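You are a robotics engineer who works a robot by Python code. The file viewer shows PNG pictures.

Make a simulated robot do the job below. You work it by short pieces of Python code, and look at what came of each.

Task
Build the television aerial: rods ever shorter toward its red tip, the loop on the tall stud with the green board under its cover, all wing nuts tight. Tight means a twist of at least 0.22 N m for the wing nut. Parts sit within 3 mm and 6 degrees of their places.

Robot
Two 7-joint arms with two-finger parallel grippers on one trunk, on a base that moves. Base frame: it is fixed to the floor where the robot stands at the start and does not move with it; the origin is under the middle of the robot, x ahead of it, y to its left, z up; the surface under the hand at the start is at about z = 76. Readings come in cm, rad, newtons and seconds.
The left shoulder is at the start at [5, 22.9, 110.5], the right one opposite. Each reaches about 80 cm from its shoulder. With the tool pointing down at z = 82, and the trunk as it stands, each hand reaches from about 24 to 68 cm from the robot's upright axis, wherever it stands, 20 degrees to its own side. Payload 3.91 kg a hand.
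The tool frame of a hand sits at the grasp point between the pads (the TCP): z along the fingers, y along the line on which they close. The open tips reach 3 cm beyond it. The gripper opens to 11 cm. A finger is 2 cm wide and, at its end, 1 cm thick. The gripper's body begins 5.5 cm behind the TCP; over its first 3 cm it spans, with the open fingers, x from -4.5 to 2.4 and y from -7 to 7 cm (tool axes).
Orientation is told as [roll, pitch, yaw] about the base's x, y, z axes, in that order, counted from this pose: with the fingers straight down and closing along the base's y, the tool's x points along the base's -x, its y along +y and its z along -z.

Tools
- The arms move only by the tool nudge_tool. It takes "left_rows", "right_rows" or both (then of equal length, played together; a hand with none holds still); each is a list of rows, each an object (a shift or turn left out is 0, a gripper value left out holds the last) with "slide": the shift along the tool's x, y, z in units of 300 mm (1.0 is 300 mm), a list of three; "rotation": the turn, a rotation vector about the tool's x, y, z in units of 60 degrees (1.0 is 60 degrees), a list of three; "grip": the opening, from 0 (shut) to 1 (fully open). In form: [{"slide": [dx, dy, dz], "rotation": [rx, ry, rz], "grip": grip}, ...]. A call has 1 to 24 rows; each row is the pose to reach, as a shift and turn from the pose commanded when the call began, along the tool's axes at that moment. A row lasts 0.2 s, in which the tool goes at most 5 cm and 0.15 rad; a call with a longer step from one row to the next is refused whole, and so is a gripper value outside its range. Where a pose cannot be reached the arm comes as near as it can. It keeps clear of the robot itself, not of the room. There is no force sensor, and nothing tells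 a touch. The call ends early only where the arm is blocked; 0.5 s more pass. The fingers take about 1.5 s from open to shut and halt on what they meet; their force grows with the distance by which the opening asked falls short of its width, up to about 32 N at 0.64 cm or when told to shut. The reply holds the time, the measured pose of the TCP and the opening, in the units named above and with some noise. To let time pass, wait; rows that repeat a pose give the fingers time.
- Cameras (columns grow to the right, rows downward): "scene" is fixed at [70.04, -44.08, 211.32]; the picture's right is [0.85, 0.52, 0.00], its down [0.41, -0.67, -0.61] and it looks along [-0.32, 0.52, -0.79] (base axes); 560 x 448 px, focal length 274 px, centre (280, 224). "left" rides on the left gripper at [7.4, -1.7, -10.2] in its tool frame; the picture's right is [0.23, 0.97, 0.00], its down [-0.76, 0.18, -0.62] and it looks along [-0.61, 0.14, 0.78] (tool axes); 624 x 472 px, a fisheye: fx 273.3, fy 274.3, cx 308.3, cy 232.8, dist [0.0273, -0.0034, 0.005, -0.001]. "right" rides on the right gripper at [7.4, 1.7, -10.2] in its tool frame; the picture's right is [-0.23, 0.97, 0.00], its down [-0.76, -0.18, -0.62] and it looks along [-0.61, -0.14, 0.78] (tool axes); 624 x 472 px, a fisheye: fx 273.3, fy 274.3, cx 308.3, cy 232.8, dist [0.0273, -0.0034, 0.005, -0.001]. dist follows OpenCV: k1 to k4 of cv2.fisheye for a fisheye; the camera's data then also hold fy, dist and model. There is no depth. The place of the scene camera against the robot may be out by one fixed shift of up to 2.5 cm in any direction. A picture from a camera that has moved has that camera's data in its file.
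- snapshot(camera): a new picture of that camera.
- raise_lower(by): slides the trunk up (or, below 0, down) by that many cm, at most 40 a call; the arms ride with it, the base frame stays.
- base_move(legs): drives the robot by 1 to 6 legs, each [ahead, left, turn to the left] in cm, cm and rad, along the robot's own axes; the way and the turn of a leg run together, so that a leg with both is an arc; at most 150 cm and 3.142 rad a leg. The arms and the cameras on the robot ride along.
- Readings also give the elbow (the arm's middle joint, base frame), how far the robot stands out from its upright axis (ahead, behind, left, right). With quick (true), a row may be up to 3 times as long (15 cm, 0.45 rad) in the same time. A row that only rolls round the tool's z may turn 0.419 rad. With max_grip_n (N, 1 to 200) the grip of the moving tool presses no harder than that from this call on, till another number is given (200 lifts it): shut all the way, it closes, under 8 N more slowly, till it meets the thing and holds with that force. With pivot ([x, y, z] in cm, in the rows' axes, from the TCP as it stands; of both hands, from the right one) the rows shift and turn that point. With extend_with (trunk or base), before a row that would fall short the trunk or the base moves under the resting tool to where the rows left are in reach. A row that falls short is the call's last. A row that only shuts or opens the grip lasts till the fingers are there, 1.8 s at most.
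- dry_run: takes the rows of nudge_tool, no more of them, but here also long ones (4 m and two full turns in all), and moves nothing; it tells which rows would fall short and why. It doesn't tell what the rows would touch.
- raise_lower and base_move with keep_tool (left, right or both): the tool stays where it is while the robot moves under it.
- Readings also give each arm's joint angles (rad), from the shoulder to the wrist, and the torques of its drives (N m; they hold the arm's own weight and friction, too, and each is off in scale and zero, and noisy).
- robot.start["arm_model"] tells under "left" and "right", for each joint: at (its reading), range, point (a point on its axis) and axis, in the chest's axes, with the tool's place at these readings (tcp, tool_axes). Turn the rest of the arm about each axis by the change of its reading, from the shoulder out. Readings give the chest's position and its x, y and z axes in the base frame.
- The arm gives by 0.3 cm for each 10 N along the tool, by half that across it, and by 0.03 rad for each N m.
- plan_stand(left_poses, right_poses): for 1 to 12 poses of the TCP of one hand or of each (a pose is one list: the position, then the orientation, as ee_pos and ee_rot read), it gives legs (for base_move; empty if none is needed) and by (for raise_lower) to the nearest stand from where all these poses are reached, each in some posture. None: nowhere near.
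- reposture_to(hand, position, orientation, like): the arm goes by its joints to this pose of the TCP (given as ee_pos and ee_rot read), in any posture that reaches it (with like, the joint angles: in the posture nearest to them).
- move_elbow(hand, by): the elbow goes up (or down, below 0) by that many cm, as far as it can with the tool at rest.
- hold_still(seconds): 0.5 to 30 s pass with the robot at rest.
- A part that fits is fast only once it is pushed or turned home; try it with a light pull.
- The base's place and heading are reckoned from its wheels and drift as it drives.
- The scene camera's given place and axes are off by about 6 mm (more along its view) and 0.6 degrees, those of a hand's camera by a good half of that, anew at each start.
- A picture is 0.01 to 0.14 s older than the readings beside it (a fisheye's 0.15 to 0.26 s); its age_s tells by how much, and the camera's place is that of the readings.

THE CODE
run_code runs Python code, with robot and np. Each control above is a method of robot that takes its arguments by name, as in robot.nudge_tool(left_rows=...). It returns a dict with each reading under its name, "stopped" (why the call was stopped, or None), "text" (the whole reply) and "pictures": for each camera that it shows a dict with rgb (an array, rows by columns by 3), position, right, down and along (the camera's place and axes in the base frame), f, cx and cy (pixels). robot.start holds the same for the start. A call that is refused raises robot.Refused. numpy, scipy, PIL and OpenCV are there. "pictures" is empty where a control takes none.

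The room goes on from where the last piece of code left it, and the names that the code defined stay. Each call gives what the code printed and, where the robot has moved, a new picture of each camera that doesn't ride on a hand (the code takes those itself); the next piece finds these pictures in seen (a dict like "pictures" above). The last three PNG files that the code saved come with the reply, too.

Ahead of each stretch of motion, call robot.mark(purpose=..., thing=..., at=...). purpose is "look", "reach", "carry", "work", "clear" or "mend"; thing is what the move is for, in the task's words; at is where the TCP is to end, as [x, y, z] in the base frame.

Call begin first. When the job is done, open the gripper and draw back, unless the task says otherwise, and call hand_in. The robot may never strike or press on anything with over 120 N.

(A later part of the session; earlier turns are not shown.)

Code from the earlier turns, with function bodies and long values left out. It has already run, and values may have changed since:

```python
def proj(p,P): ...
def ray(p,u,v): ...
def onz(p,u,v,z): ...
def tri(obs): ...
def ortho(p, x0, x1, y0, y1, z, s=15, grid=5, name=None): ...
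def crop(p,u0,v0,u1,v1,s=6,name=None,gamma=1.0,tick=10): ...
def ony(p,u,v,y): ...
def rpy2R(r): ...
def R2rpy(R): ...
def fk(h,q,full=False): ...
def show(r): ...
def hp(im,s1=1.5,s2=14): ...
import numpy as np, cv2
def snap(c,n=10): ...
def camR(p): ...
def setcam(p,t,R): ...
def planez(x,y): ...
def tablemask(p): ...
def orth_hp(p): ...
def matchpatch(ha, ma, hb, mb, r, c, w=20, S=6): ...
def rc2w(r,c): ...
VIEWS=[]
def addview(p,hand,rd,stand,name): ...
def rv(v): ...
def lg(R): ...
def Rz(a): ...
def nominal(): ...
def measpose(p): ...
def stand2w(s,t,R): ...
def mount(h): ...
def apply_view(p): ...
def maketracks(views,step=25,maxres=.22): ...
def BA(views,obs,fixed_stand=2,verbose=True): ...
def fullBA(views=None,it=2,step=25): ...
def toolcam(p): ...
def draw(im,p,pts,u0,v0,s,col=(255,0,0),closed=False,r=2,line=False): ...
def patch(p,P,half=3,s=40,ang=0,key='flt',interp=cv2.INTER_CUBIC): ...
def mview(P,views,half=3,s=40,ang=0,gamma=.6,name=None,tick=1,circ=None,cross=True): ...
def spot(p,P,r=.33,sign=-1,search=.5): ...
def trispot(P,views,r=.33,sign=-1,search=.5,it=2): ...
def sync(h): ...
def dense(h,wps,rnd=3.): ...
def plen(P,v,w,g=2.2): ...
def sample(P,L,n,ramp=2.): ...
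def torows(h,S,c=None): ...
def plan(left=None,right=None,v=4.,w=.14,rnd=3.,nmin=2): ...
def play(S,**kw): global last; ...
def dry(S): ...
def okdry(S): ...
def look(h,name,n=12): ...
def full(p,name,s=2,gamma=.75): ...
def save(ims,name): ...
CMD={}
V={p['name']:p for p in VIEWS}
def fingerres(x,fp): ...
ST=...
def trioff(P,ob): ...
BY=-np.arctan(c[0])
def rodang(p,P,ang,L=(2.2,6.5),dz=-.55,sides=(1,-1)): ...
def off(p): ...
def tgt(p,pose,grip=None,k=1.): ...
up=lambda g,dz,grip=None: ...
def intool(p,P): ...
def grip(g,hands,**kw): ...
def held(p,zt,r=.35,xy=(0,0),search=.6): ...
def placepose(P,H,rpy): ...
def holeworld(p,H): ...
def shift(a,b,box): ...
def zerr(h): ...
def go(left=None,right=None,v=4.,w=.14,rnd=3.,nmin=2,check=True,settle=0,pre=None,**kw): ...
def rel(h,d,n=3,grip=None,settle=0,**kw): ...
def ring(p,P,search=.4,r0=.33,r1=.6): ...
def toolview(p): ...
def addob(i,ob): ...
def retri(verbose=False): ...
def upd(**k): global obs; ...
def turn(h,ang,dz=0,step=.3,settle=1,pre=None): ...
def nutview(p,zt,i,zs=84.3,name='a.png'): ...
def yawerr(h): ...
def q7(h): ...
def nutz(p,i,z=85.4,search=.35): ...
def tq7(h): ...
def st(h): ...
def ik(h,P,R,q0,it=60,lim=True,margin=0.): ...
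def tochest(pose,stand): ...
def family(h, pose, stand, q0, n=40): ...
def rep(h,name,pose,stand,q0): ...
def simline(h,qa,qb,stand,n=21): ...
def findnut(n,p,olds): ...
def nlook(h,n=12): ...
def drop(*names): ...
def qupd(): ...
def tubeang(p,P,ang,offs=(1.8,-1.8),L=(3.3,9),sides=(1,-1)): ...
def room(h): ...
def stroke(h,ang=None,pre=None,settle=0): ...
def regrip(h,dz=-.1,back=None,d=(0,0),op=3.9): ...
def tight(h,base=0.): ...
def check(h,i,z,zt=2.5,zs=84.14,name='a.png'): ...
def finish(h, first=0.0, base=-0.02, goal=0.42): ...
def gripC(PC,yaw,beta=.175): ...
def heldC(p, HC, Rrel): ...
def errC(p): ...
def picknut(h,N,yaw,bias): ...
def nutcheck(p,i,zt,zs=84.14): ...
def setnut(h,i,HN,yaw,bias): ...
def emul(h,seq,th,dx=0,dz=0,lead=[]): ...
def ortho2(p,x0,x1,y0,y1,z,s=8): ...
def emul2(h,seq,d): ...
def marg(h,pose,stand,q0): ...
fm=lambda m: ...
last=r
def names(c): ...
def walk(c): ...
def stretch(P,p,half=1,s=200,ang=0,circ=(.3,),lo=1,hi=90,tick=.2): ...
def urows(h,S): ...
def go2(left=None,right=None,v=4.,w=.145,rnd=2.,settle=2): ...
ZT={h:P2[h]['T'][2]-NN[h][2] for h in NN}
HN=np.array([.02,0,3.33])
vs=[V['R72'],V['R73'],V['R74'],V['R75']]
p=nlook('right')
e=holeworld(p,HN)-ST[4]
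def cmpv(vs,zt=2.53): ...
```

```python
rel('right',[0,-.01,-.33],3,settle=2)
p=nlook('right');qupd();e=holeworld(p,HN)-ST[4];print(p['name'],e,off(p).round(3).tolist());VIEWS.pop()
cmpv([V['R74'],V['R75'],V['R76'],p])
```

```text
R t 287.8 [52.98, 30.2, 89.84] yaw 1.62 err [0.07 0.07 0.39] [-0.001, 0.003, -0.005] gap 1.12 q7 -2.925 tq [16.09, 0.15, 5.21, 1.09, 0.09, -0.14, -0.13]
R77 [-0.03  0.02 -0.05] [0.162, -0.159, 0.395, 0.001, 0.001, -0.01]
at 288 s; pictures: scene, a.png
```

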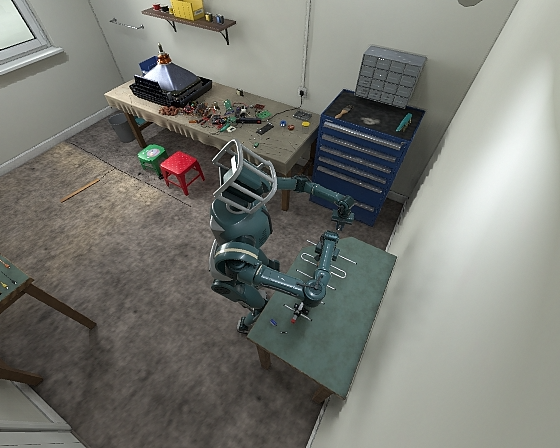

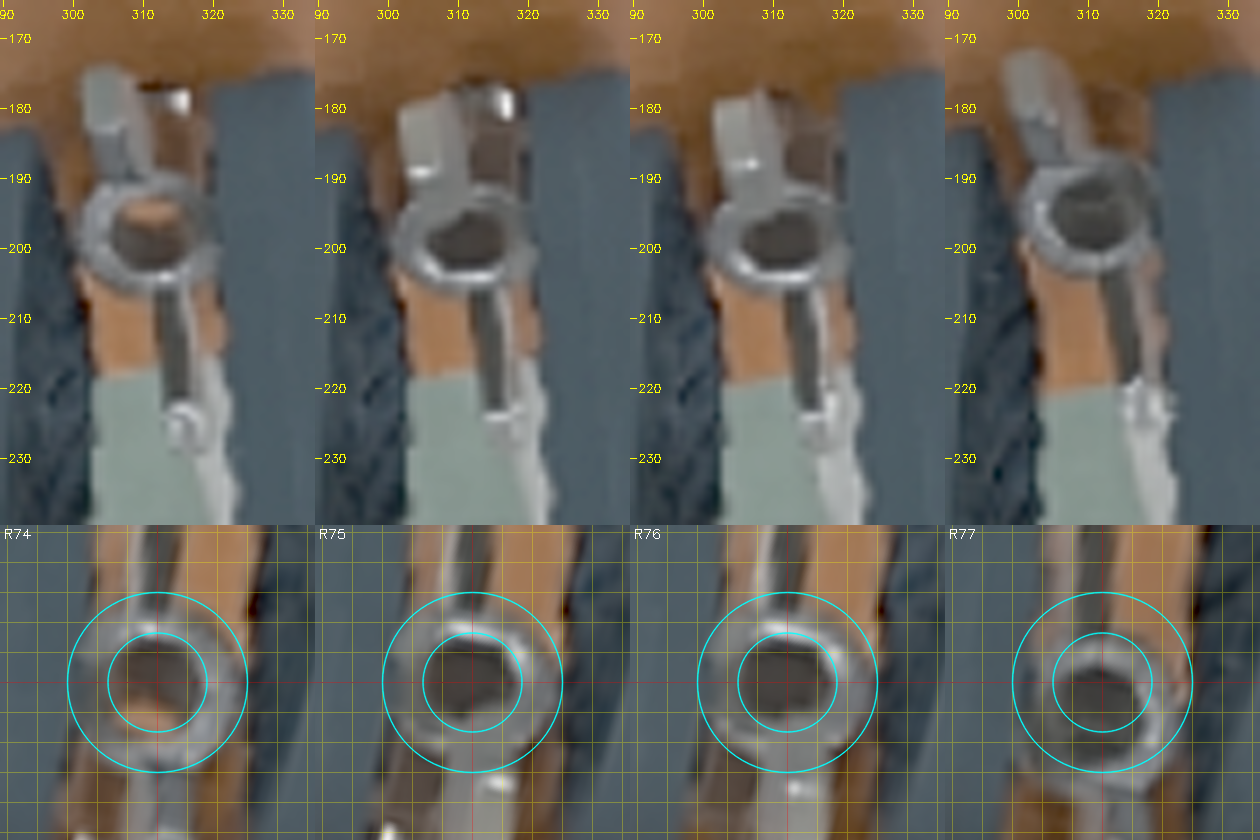

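```python
print(nutz(p,4,ST[4][2]+.4))
c=CMD['right'].copy();c[6]=2.2;a_=c.copy();a_[2]+=.1;b_=c.copy();c[6]=0
play({'right':np.array([a_,a_,b_,c,c])})
p=check('right',4,ST[4][2]+.4,2.5,85.8)
```

```text
(np.float64(86.932), [-0.056, 0.01], 134)
R t 289.4 [52.96, 30.18, 89.43] yaw 1.62 err [ 0.05  0.05 -0.02] [-0.001, 0.001, -0.005] gap 1.27 q7 -2.923 tq [18.85, -0.32, 7.02, 1.56, 0.18, -0.01, -0.09]
R78 nut (np.float64(86.932), [-0.037, 0.007], 168) T-stud [-0.04  0.02  2.97]
at 289 s; pictures: scene, a.png
```

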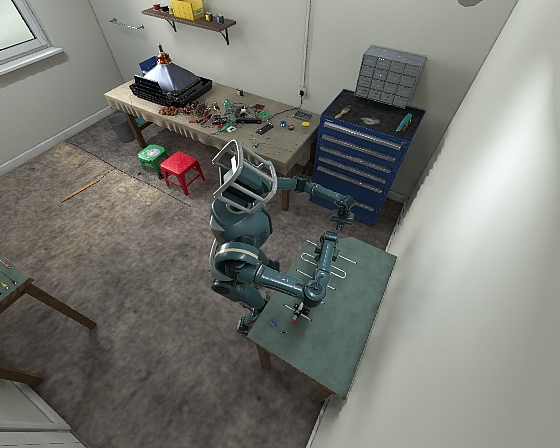

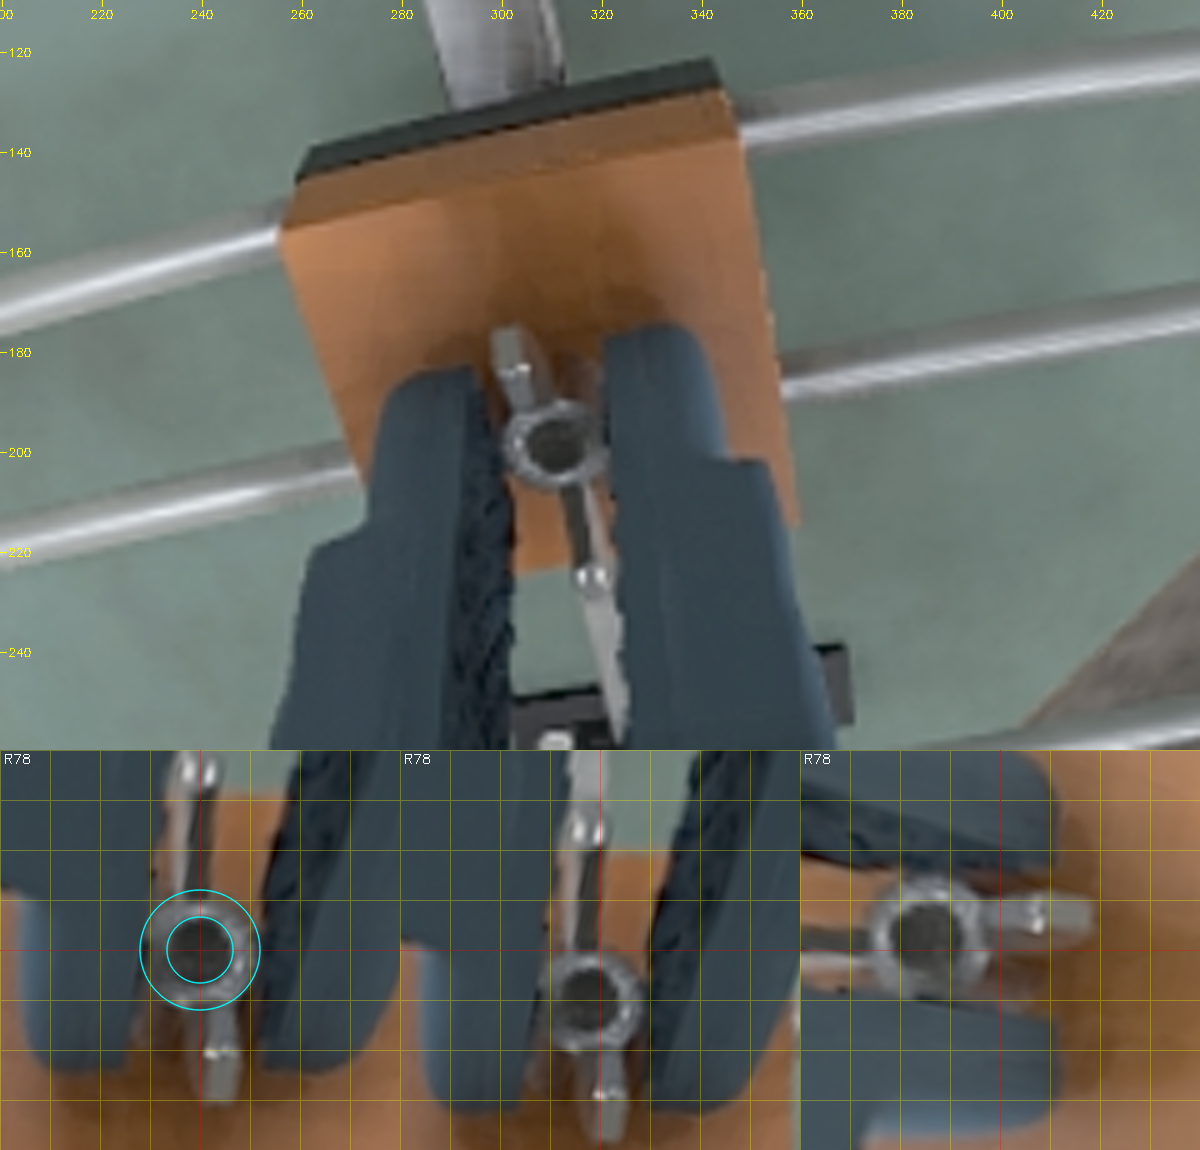

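```python
robot.mark(purpose='work',thing='wing nut',at=[52.92,30.13,89.1])
stroke('right',pre=[0,0,-.15],settle=2)
p=check('right',4,ST[4][2]+.3,2.5,85.8);print(tight('right',-.02))
```

```text
R t 293.3 [52.97, 30.09, 89.52] yaw -4.24 err [ 0.06 -0.04  0.22] [0.001, 0.003, 0.004] gap 1.26 q7 2.81 tq [17.11, 0.13, 6.29, 2.56, -0.2, -0.41, -0.02]
R79 nut (np.float64(86.784), [-0.032, -0.009], 223) T-stud [-0.02 -0.04  2.91]
0.0
at 293 s; pictures: scene, a.png
```

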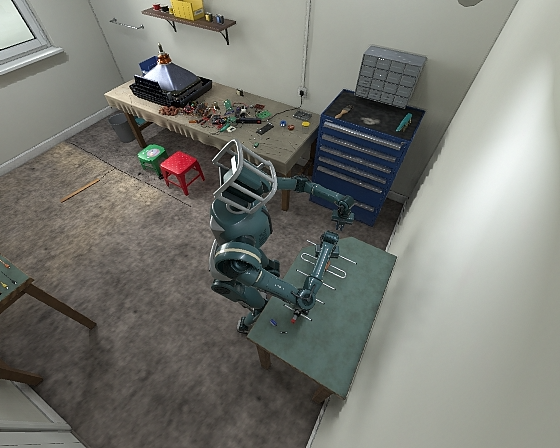

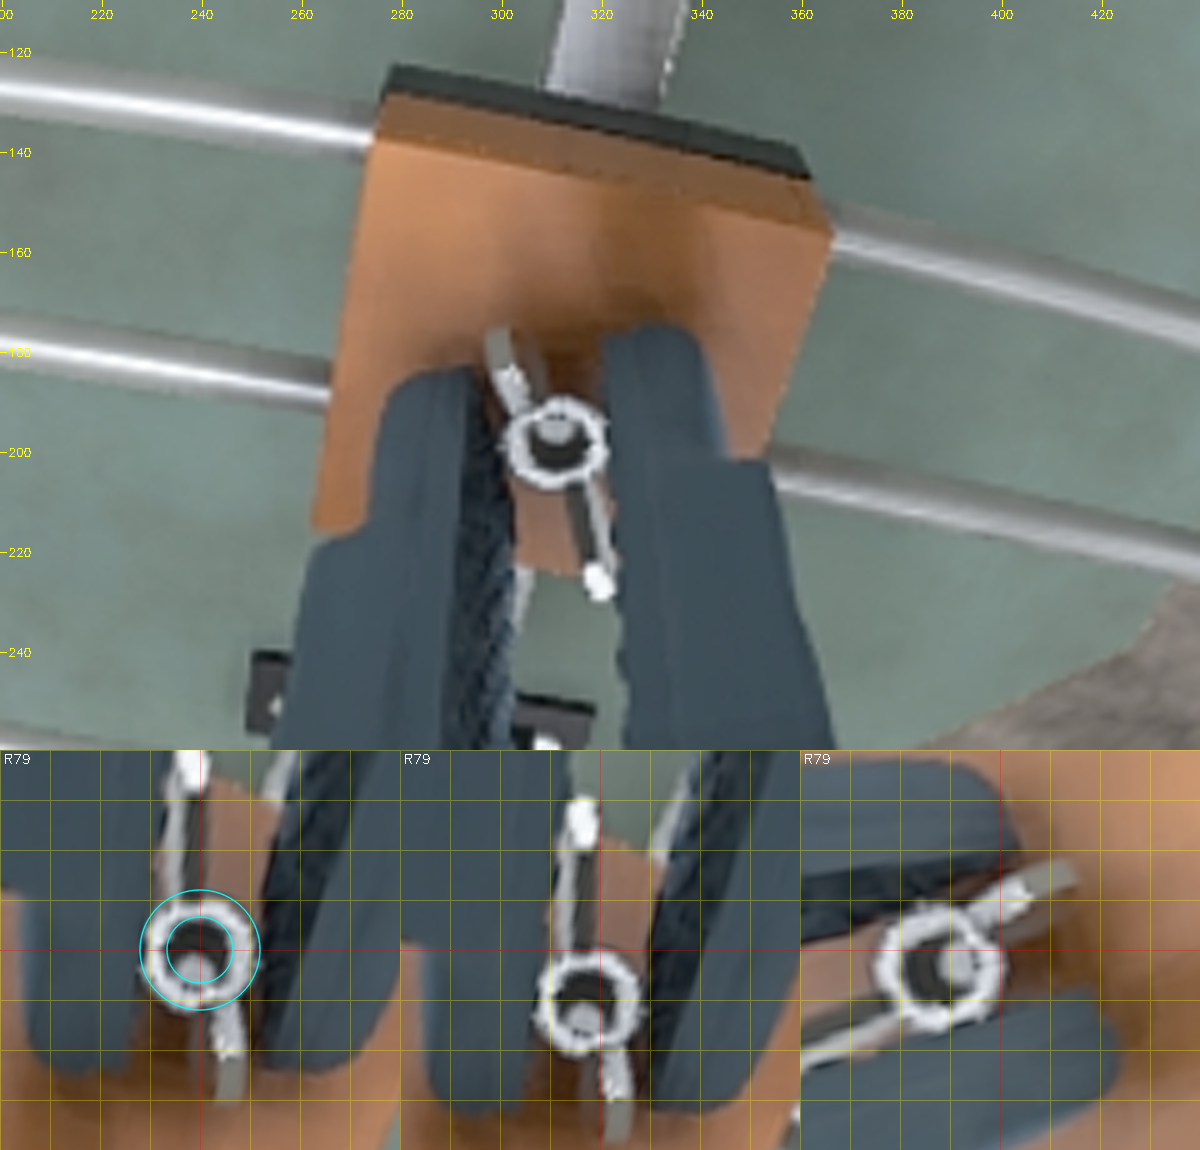

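```python
save([np.hstack([mview([*ST[4][:2],85.8],[q_],3.2,90,ang=BY,tick=.5,gamma=.7) for q_ in vs_]) for vs_ in ((V['R73'],V['R79']),(V['R78'],V['L23']))],'a.png')
for k in ('R73','R79','R78','L23'): print(k,V[k]['position']-[*ST[4][:2],85.8])
```

```text
R73 [-1.44 -7.65 16.61]
R79 [ 1.96 -7.51 13.76]
R78 [-1.41 -7.62 13.81]
L23 [-7.33 -2.2  12.18]
at 293 s; pictures: a.png
```

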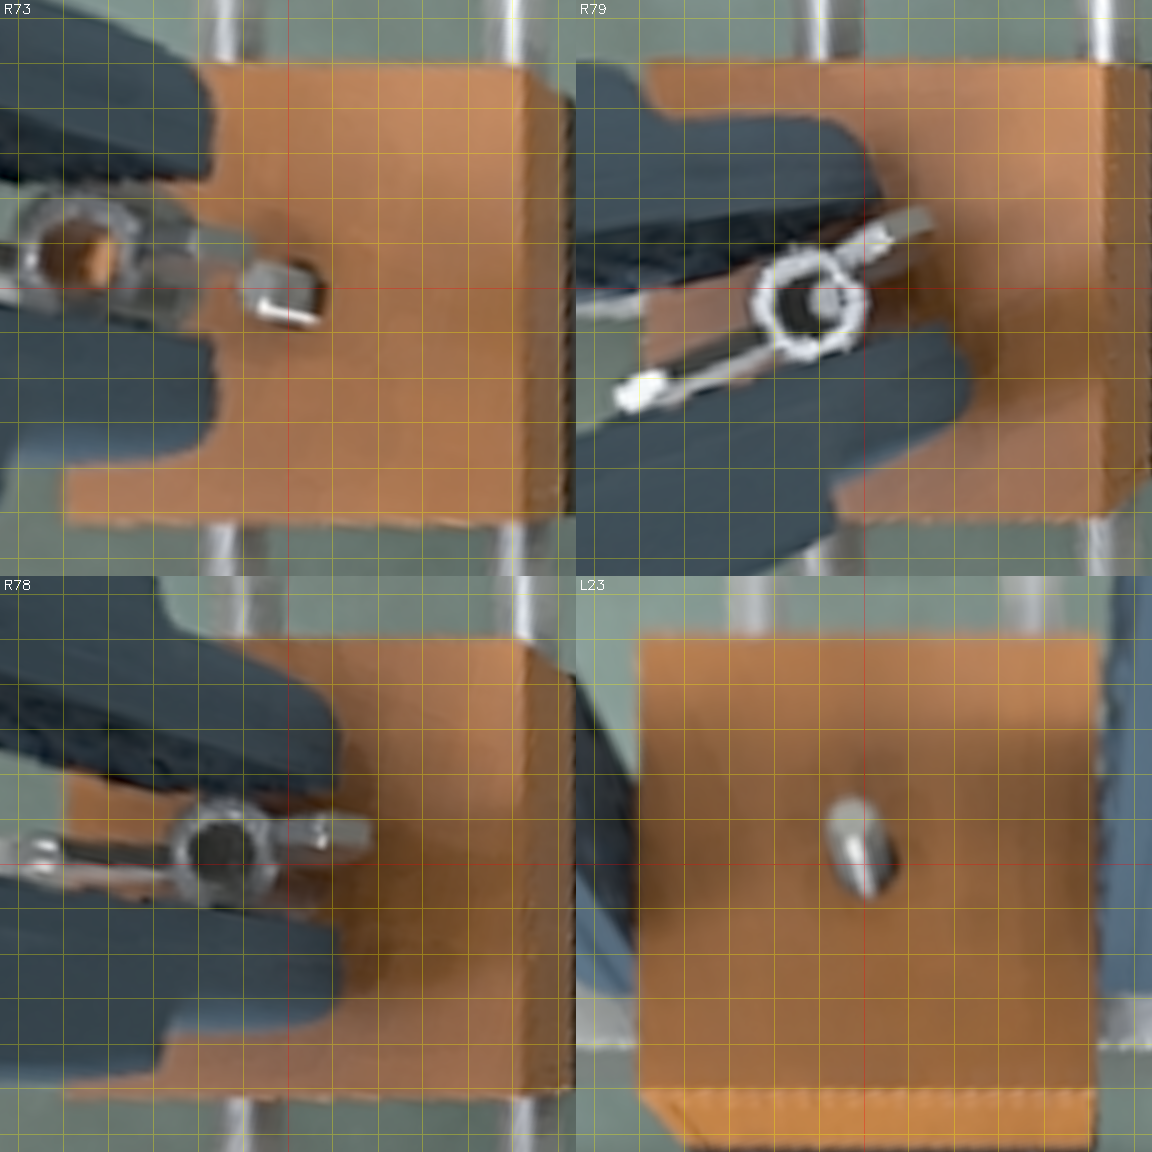

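```python
regrip('right',-.04);stroke('right',settle=2)
p=check('right',4,ST[4][2]+.2,2.5,85.8);print(tight('right',-.02))
```

```text
R t 298.3 [52.91, 30.32, 89.26] yaw 1.52 err [ 0.    0.19 -0.  ] [0.001, -0.003, -0.004] gap 1.31 q7 -2.82 tq [18.54, -0.65, 7.03, 2.13, 0.41, -0.12, -0.08]
R t 302.5 [52.9, 30.11, 89.15] yaw -4.24 err [-0.01 -0.02 -0.11] [-0.002, 0.001, -0.002] gap 1.29 q7 2.815 tq [21.85, -0.53, 8.13, 4.45, 0.16, 0.14, -0.14]
R80 nut (np.float64(86.783), [-0.05, -0.013], 222) T-stud [-0.03 -0.03  2.65]
-0.12000000000000001
at 303 s; pictures: scene, a.png
```

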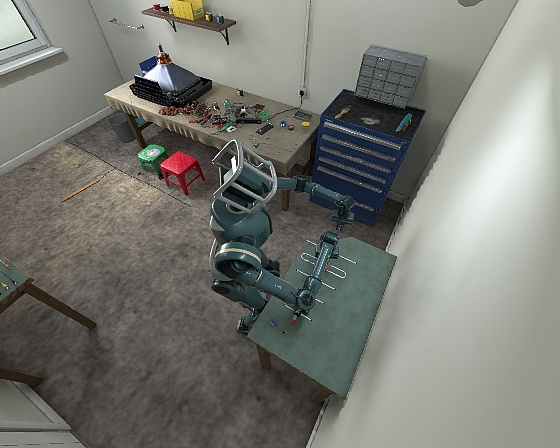

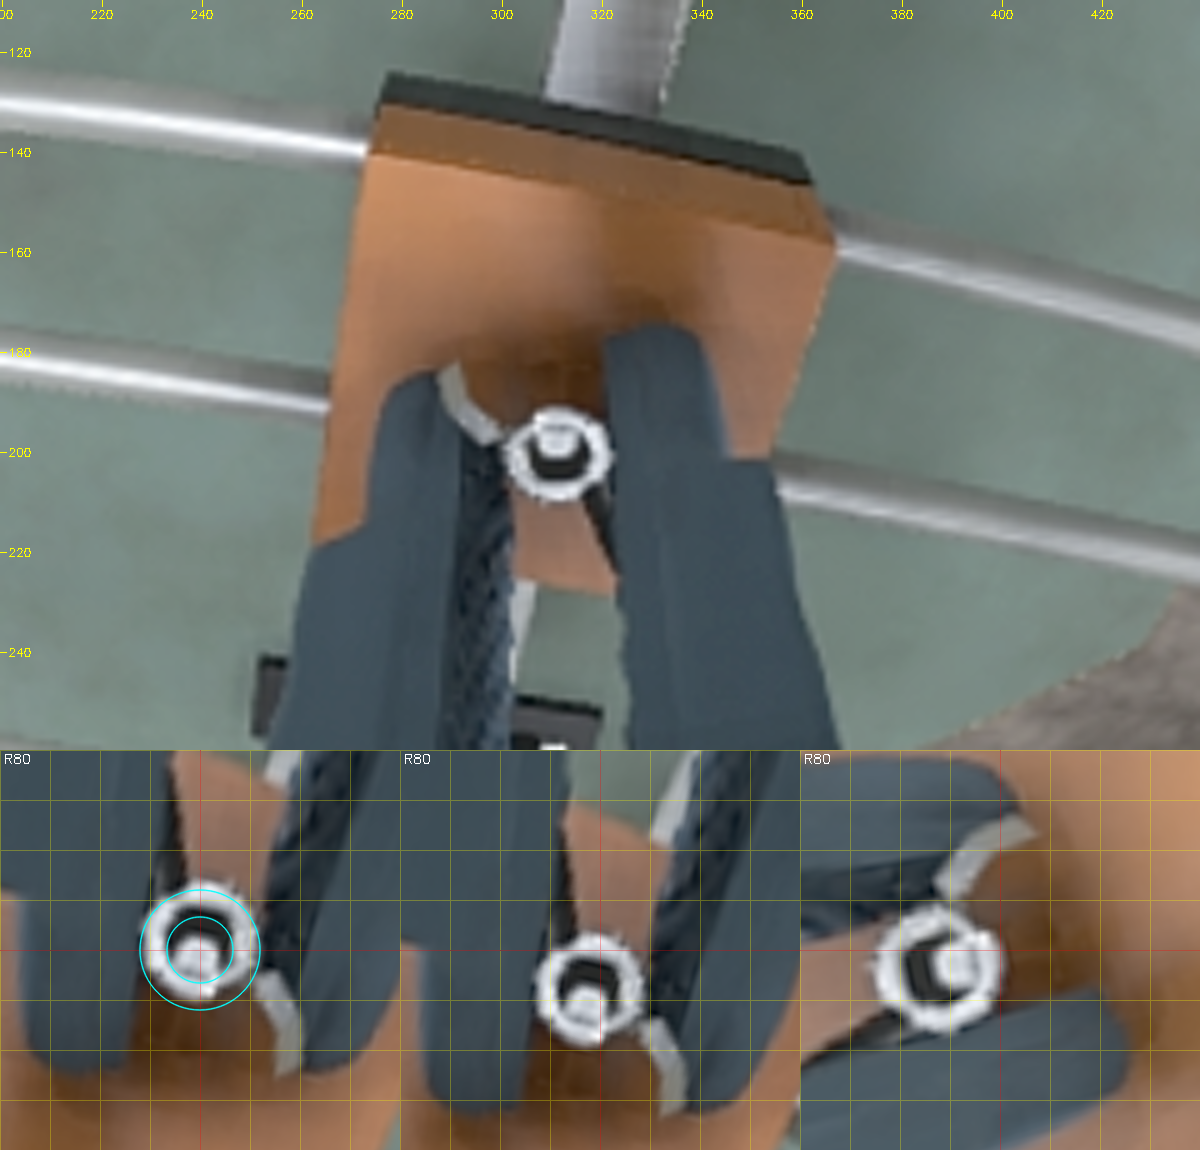

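```python
regrip('right',-.09,back=5.86)
if last['right_finger_gap']<1.6:
    stroke('right',settle=2)
p=check('right',4,ST[4][2]+.1,2.5,85.8);print(tight('right',-.02))
```

```text
R t 308.3 [52.9, 30.09, 89.19] yaw 1.62 err [-0.01 -0.04  0.02] [0.0, 0.0, 0.002] gap 1.29 q7 -2.925 tq [18.62, 0.52, 6.98, 0.05, -0.25, -0.06, -0.13]
R t 311.9 [52.92, 30.09, 89.11] yaw -4.25 err [ 0.01 -0.04 -0.06] [0.0, 0.004, -0.003] gap 1.29 q7 2.819 tq [20.77, -0.63, 7.81, 2.72, -0.5, -0.15, -0.04]
R81 nut (np.float64(86.675), [-0.052, -0.013], 233) T-stud [-0.03 -0.04  2.59]
-0.02
at 312 s; pictures: scene, a.png
```

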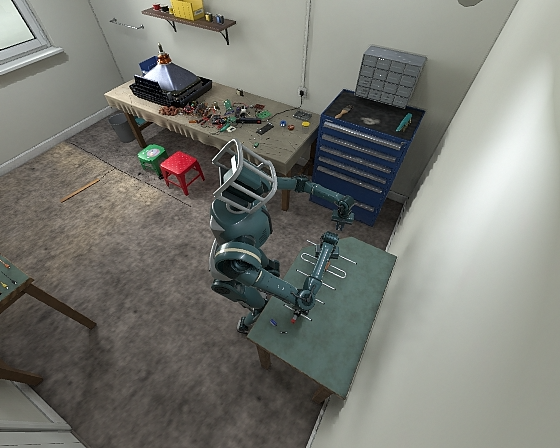

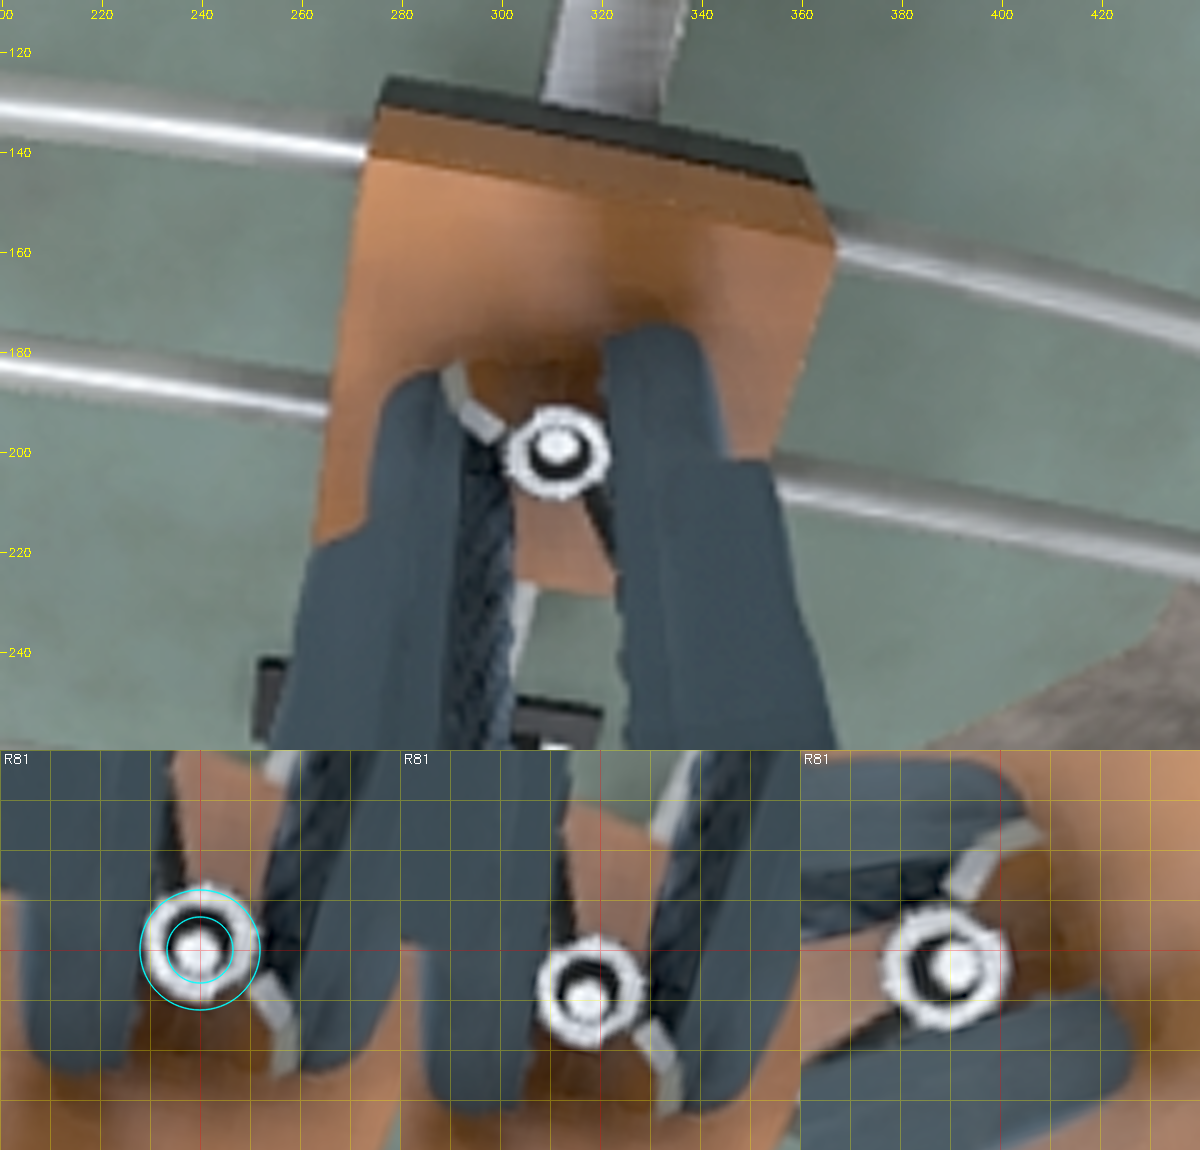

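```python
regrip('right',-.08,back=5.86)
done=finish('right',first=4.0,base=-.04,goal=.5);print(done)
p=check('right',4,ST[4][2]+.03,2.5,85.8);print(tight('right',-.04))
```

```text
R t 317.3 [52.88, 30.12, 89.15] yaw 1.61 err [-0.03 -0.01  0.06] [-0.001, -0.0, 0.001] gap 1.27 q7 -2.92 tq [19.96, 0.62, 7.64, 0.55, -0.25, -0.15, -0.04]
R t 320.0 [52.84, 30.22, 89.06] yaw -2.39 err [-0.07  0.09 -0.03] [-0.004, 0.006, -0.002] gap 1.27 q7 1.031 tq [21.11, 0.34, 8.86, 2.0, -0.81, -0.45, 0.01]
R t 321.1 [52.82, 30.25, 89.06] yaw -2.99 err [-0.09  0.12 -0.03] [-0.0, 0.007, -0.005] gap 1.28 q7 1.621 tq [20.58, 0.06, 8.09, 2.49, -0.43, -0.28, -0.01]
R t 321.9 [52.95, 30.2, 89.11] yaw -3.59 err [0.04 0.07 0.02] [-0.0, 0.004, -0.006] gap 1.28 q7 2.197 tq [21.24, 0.7, 8.68, 1.8, -0.94, 0.1, -0.01]
R t 322.6 [52.97, 30.2, 89.11] yaw -4.19 err [0.06 0.07 0.02] [0.003, 0.001, -0.003] gap 1.28 q7 2.766 tq [19.29, 0.34, 7.26, 2.42, -0.54, 0.32, 0.01]
R t 323.5 [52.97, 30.22, 89.11] yaw -4.36 err [0.06 0.09 0.02] [-0.002, -0.001, -0.001] gap 1.28 q7 2.93 tq [20.1, 1.08, 8.2, 3.14, -0.38, -0.02, -0.01]
False
R82 nut (np.float64(86.635), [-0.062, -0.008], 245) T-stud [-0.07  0.04  2.5 ]
0.03
at 323 s; pictures: scene, a.png
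```

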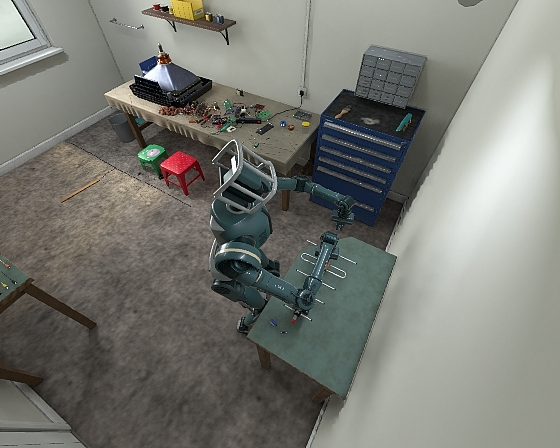

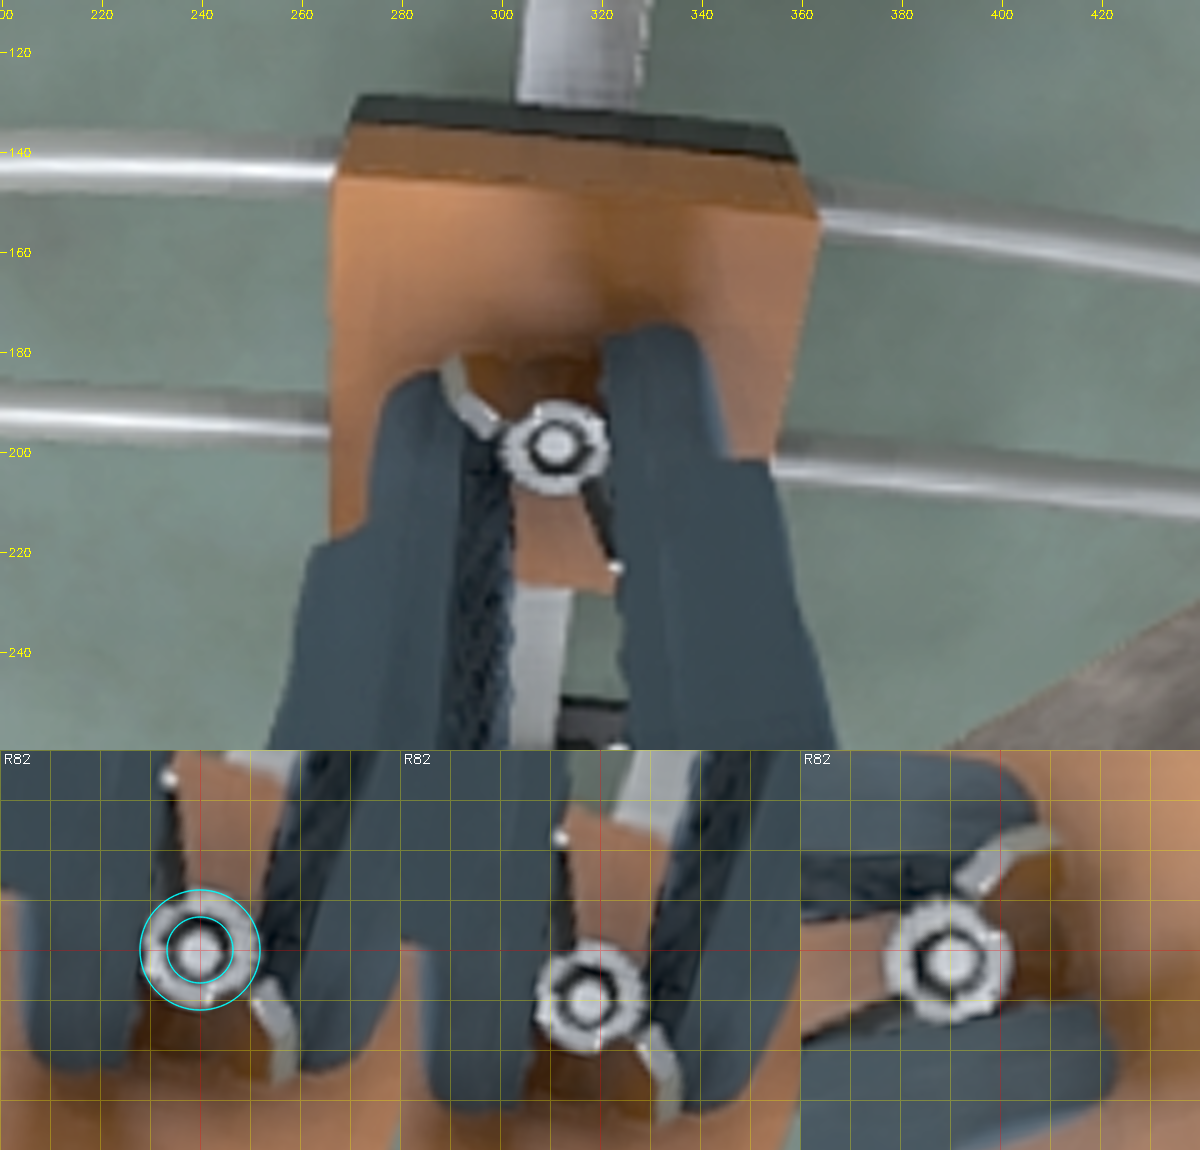

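```python
regrip('right',-.04,back=3.25)
done=finish('right',first=0,base=-.04,goal=.5);print(done)
p=check('right',4,ST[4][2]+.0,2.5,85.8);print(tight('right',-.04))
```

```text
R t 327.3 [52.95, 30.24, 89.12] yaw -1.11 err [0.04 0.11 0.07] [-0.002, 0.0, -0.006] gap 1.27 q7 -0.213 tq [18.56, -0.11, 7.14, 2.15, 0.23, 0.01, -0.08]
R t 328.2 [53.06, 30.16, 88.96] yaw -1.71 err [ 0.15  0.03 -0.09] [0.003, 0.005, -0.004] gap 1.27 q7 0.372 tq [20.34, 0.77, 8.66, 1.47, -0.21, -0.04, 0.07]
R t 328.9 [53.04, 30.15, 89.0] yaw -2.01 err [ 0.13  0.02 -0.05] [-0.004, -0.004, -0.004] gap 1.26 q7 0.672 tq [18.62, 0.39, 7.64, 2.17, -0.05, -0.07, 0.13]
R t 329.4 [53.06, 30.13, 89.01] yaw -2.31 err [ 0.15 -0.   -0.04] [0.002, -0.003, 0.006] gap 1.27 q7 0.956 tq [18.46, 1.03, 7.28, 1.58, 0.01, 0.34, 0.36]
R t 330.2 [53.06, 30.13, 89.01] yaw -2.44 err [ 0.15 -0.   -0.04] [0.001, -0.002, 0.007] gap 1.27 q7 1.079 tq [18.54, -0.08, 6.87, 2.05, 0.09, 0.08, 0.48]
True
R83 nut (np.float64(86.526), [-0.064, 0.123], 57) T-stud [0.01 0.03 2.57]
0.52
at 330 s; pictures: scene, a.png
```

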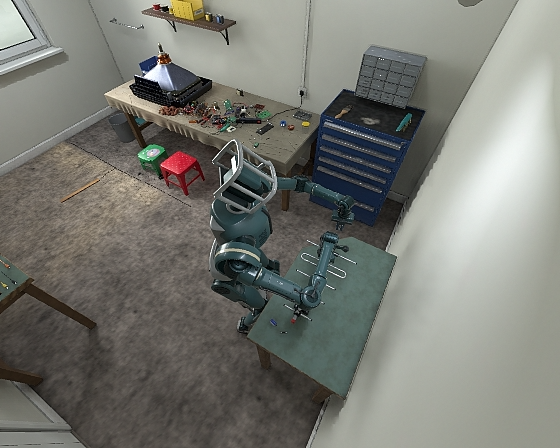

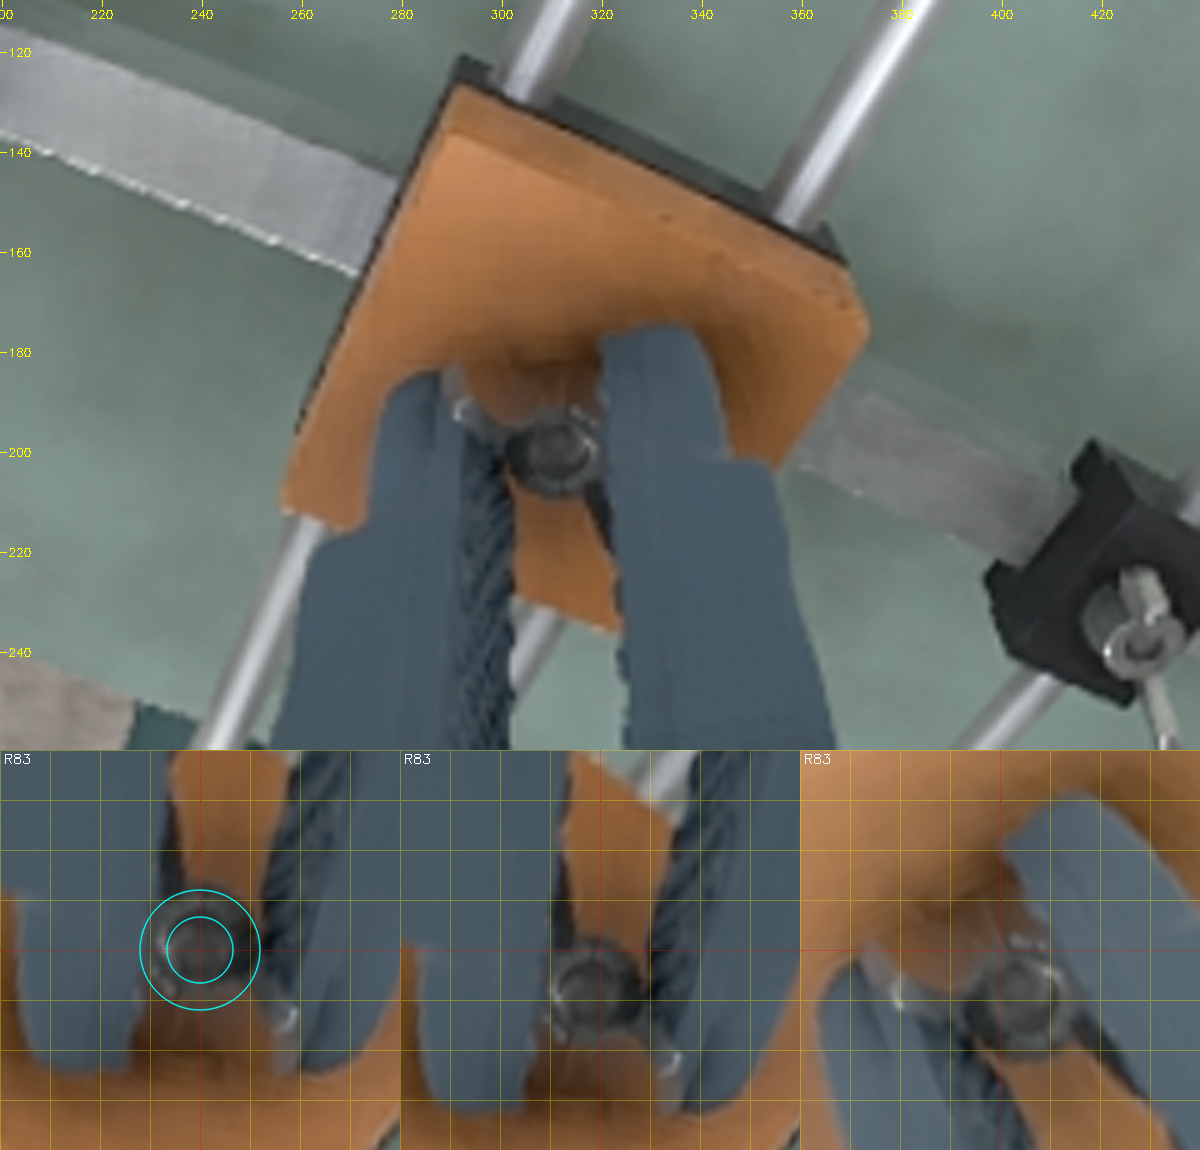

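```python
r_=robot.hold_still(seconds=0.5);print(r_['right_joint torques'],r_['right_finger_gap']);last=r_
save([np.hstack([mview([*ST[4][:2],85.8],[q_],3.2,90,ang=BY,tick=.5,gamma=.7) for q_ in (V['R82'],V['R83'])])],'a.png')
pl=nlook('left');qupd();print(ring(toolview(pl),[0,0,-ZT['left']]),CMD)
save([crop(pl,200,90,440,260,s=4,gamma=.7,tick=20),mview([0,0,-ZT['left']],[toolview(pl)],1,200,tick=.2,gamma=.6,circ=[.33,.6])],'b.png')
```

```text
[18.37, 0.41, 7.32, 2.47, 0.1, -0.17, 0.27] 1.27
(array([-0.1 , -0.  , -2.48]), np.float32(192.39886)) {'left': array([50.8, 54. , 89.5,  0. ,  0. ,  5. ,  0. ]), 'right': array([52.91, 30.13, 89.05,  0.  ,  0.  , -2.44,  0.  ])}
at 331 s; pictures: scene, a.png, b.png
```

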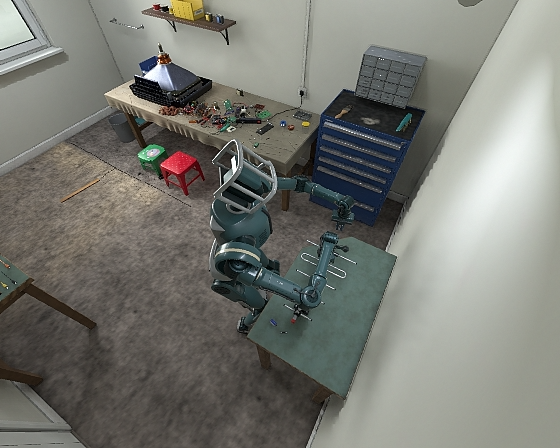

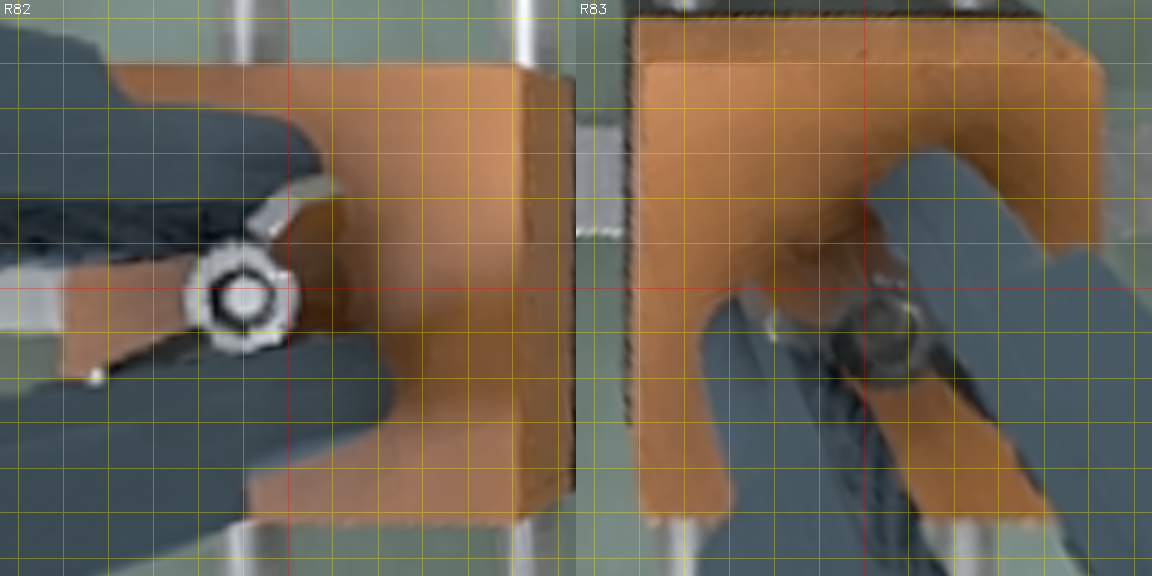

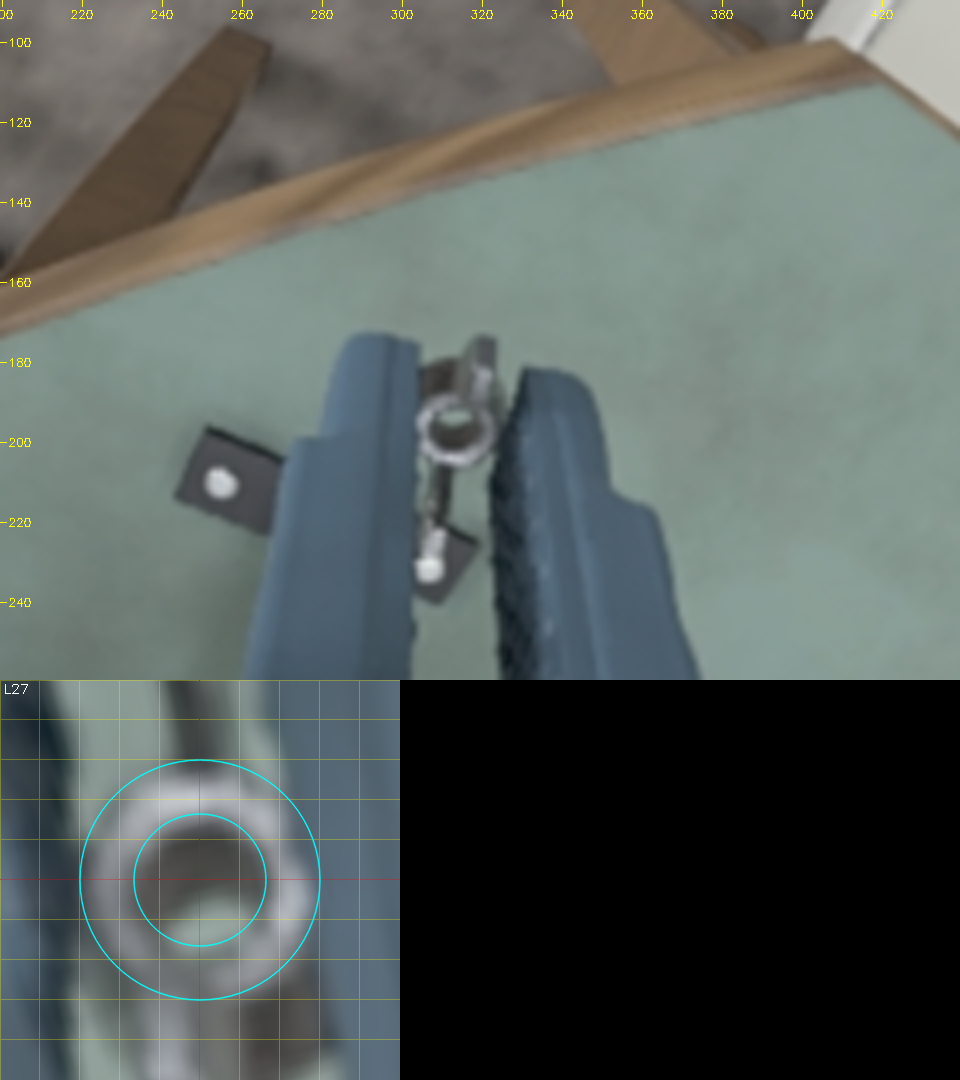

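```python
rel('right',[0,0,0,0,0,-.15],1,settle=3);print(tight('right',-.05))
r_=robot.hold_still(seconds=0.5);print(r_['right_joint torques'],r_['right_finger_gap']);last=r_
```

```text
R t 331.5 [53.06, 30.13, 89.01] yaw -2.59 err [ 0.15 -0.   -0.04] [-0.003, -0.003, 0.016] gap 1.28 q7 1.218 tq [17.77, 0.87, 7.52, 2.37, 0.22, -0.21, 0.69]
0.74
[18.0, 0.48, 7.03, 2.46, 0.06, -0.12, 0.5] 1.28
at 332 s; pictures: scene
```

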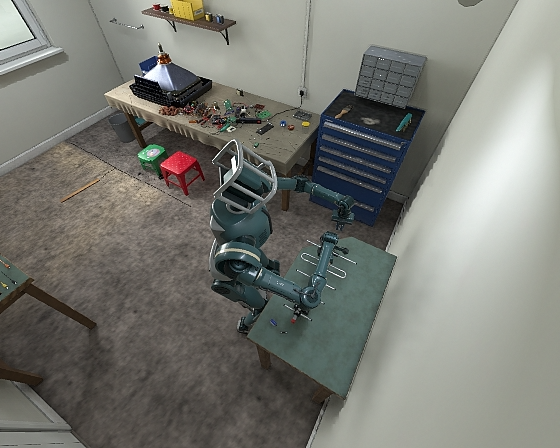

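```python
robot.mark(purpose='clear',thing='wing nut',at=[50,-6,98])
c=CMD['right'].copy();c[5]+=.02;c[6]=3.9;play({'right':np.array([c])})
gL=[ST[5][0]-.15,ST[5][1]+.18,ST[5][2]+5.7,0,0,5.38,0]
robot.mark(purpose='carry',thing='wing nut',at=[gL[0],gL[1],87.9])
go2(right=[[c[0],c[1],94.5,0,0,c[5],3.9],[52,20,97,0,0,-2.25,5],[50,-6,98,0,0,-1.5,8]],left=[[52,46,91,0,0,5.2,0],gL],v=4,w=.145,rnd=2)
p=nlook('left');qupd();print(p['name'],off(p).round(3).tolist(),p['T']-ST[5],ring(toolview(p),[0,0,-ZT['left']]))
nutcheck(p,5,ZT['left'],84.14)
```

```text
R t 332.8 [52.95, 30.22, 89.21] yaw -2.57 err [0.04 0.09 0.16] [-0.003, -0.002, -0.0] gap 3.86 q7 1.213 tq [17.97, 0.44, 7.11, 2.78, 0.11, -0.02, -0.05]
Traceback (most recent call last):
  File "code134", line 5, in <module>
    go2(right=[[c[0],c[1],94.5,0,0,c[5],3.9],[52,20,97,0,0,-2.25,5],[50,-6,98,0,0,-1.5,8]],left=[[52,46,91,0,0,5.2,0],gL],v=4,w=.145,rnd=2)
    ~~~^^^^^^^^^^^^^^^^^^^^^^^^^^^^^^^^^^^^^^^^^^^^^^^^^^^^^^^^^^^^^^^^^^^^^^^^^^^^^^^^^^^^^^^^^^^^^^^^^^^^^^^^^^^^^^^^^^^^^^^^^^^^^^^^^^^^
  File "code117", line 9, in go2
    if 'every row is in reach' not in t: raise RuntimeError(t)
                                         ^^^^^^^^^^^^^^^^^^^^^
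RuntimeError: right hand would fall short: row 10, 11, 12 (row 10: joint 4 at its end (1 is at the shoulder); short by 1.1 cm and 0.035 rad; the last pose is in reach with the trunk moved by -10.0 cm; with extend_with the robot looks for a place from which the rows are in reach)
at 333 s; pictures: scene
```

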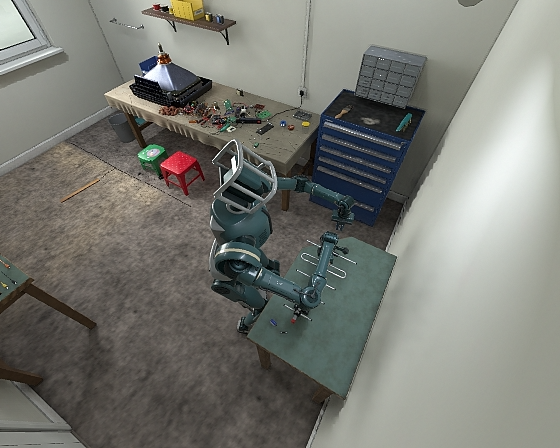

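```python
go2(right=[[c[0],c[1],94.5,0,0,c[5],3.9],[56,20,97,0,0,-2.25,5],[62,2,98,0,0,-1.6,8]],left=[[52,46,91,0,0,5.2,0],gL],v=4,w=.145,rnd=2)
p=nlook('left');qupd();print(p['name'],off(p).round(3).tolist(),p['T']-ST[5],ring(toolview(p),[0,0,-ZT['left']]))
nutcheck(p,5,ZT['left'],84.14)
```

```text
L t 335.9 [52.73, 39.76, 90.64] yaw 5.38 err [0.04 0.2  0.01] [-0.002, -0.0, 0.0] gap 1.26 q7 2.798 tq [13.88, -0.48, 5.76, 2.53, 0.03, -0.01, 0.02]
R t 335.9 [62.42, 1.95, 98.04] yaw -1.6 err [ 0.42 -0.05  0.04] [0.003, 0.001, 0.001] gap 7.95 q7 -0.239 tq [12.16, 1.99, 6.97, 0.61, 0.15, 0.0, -0.02]
L28 [0.175, -0.059, 0.028, -0.001, -0.002, -0.007] [0.02 0.12 5.73] (array([-0.11, -0.07, -2.48]), np.float32(110.34209))
at 336 s; pictures: scene, a.png
```

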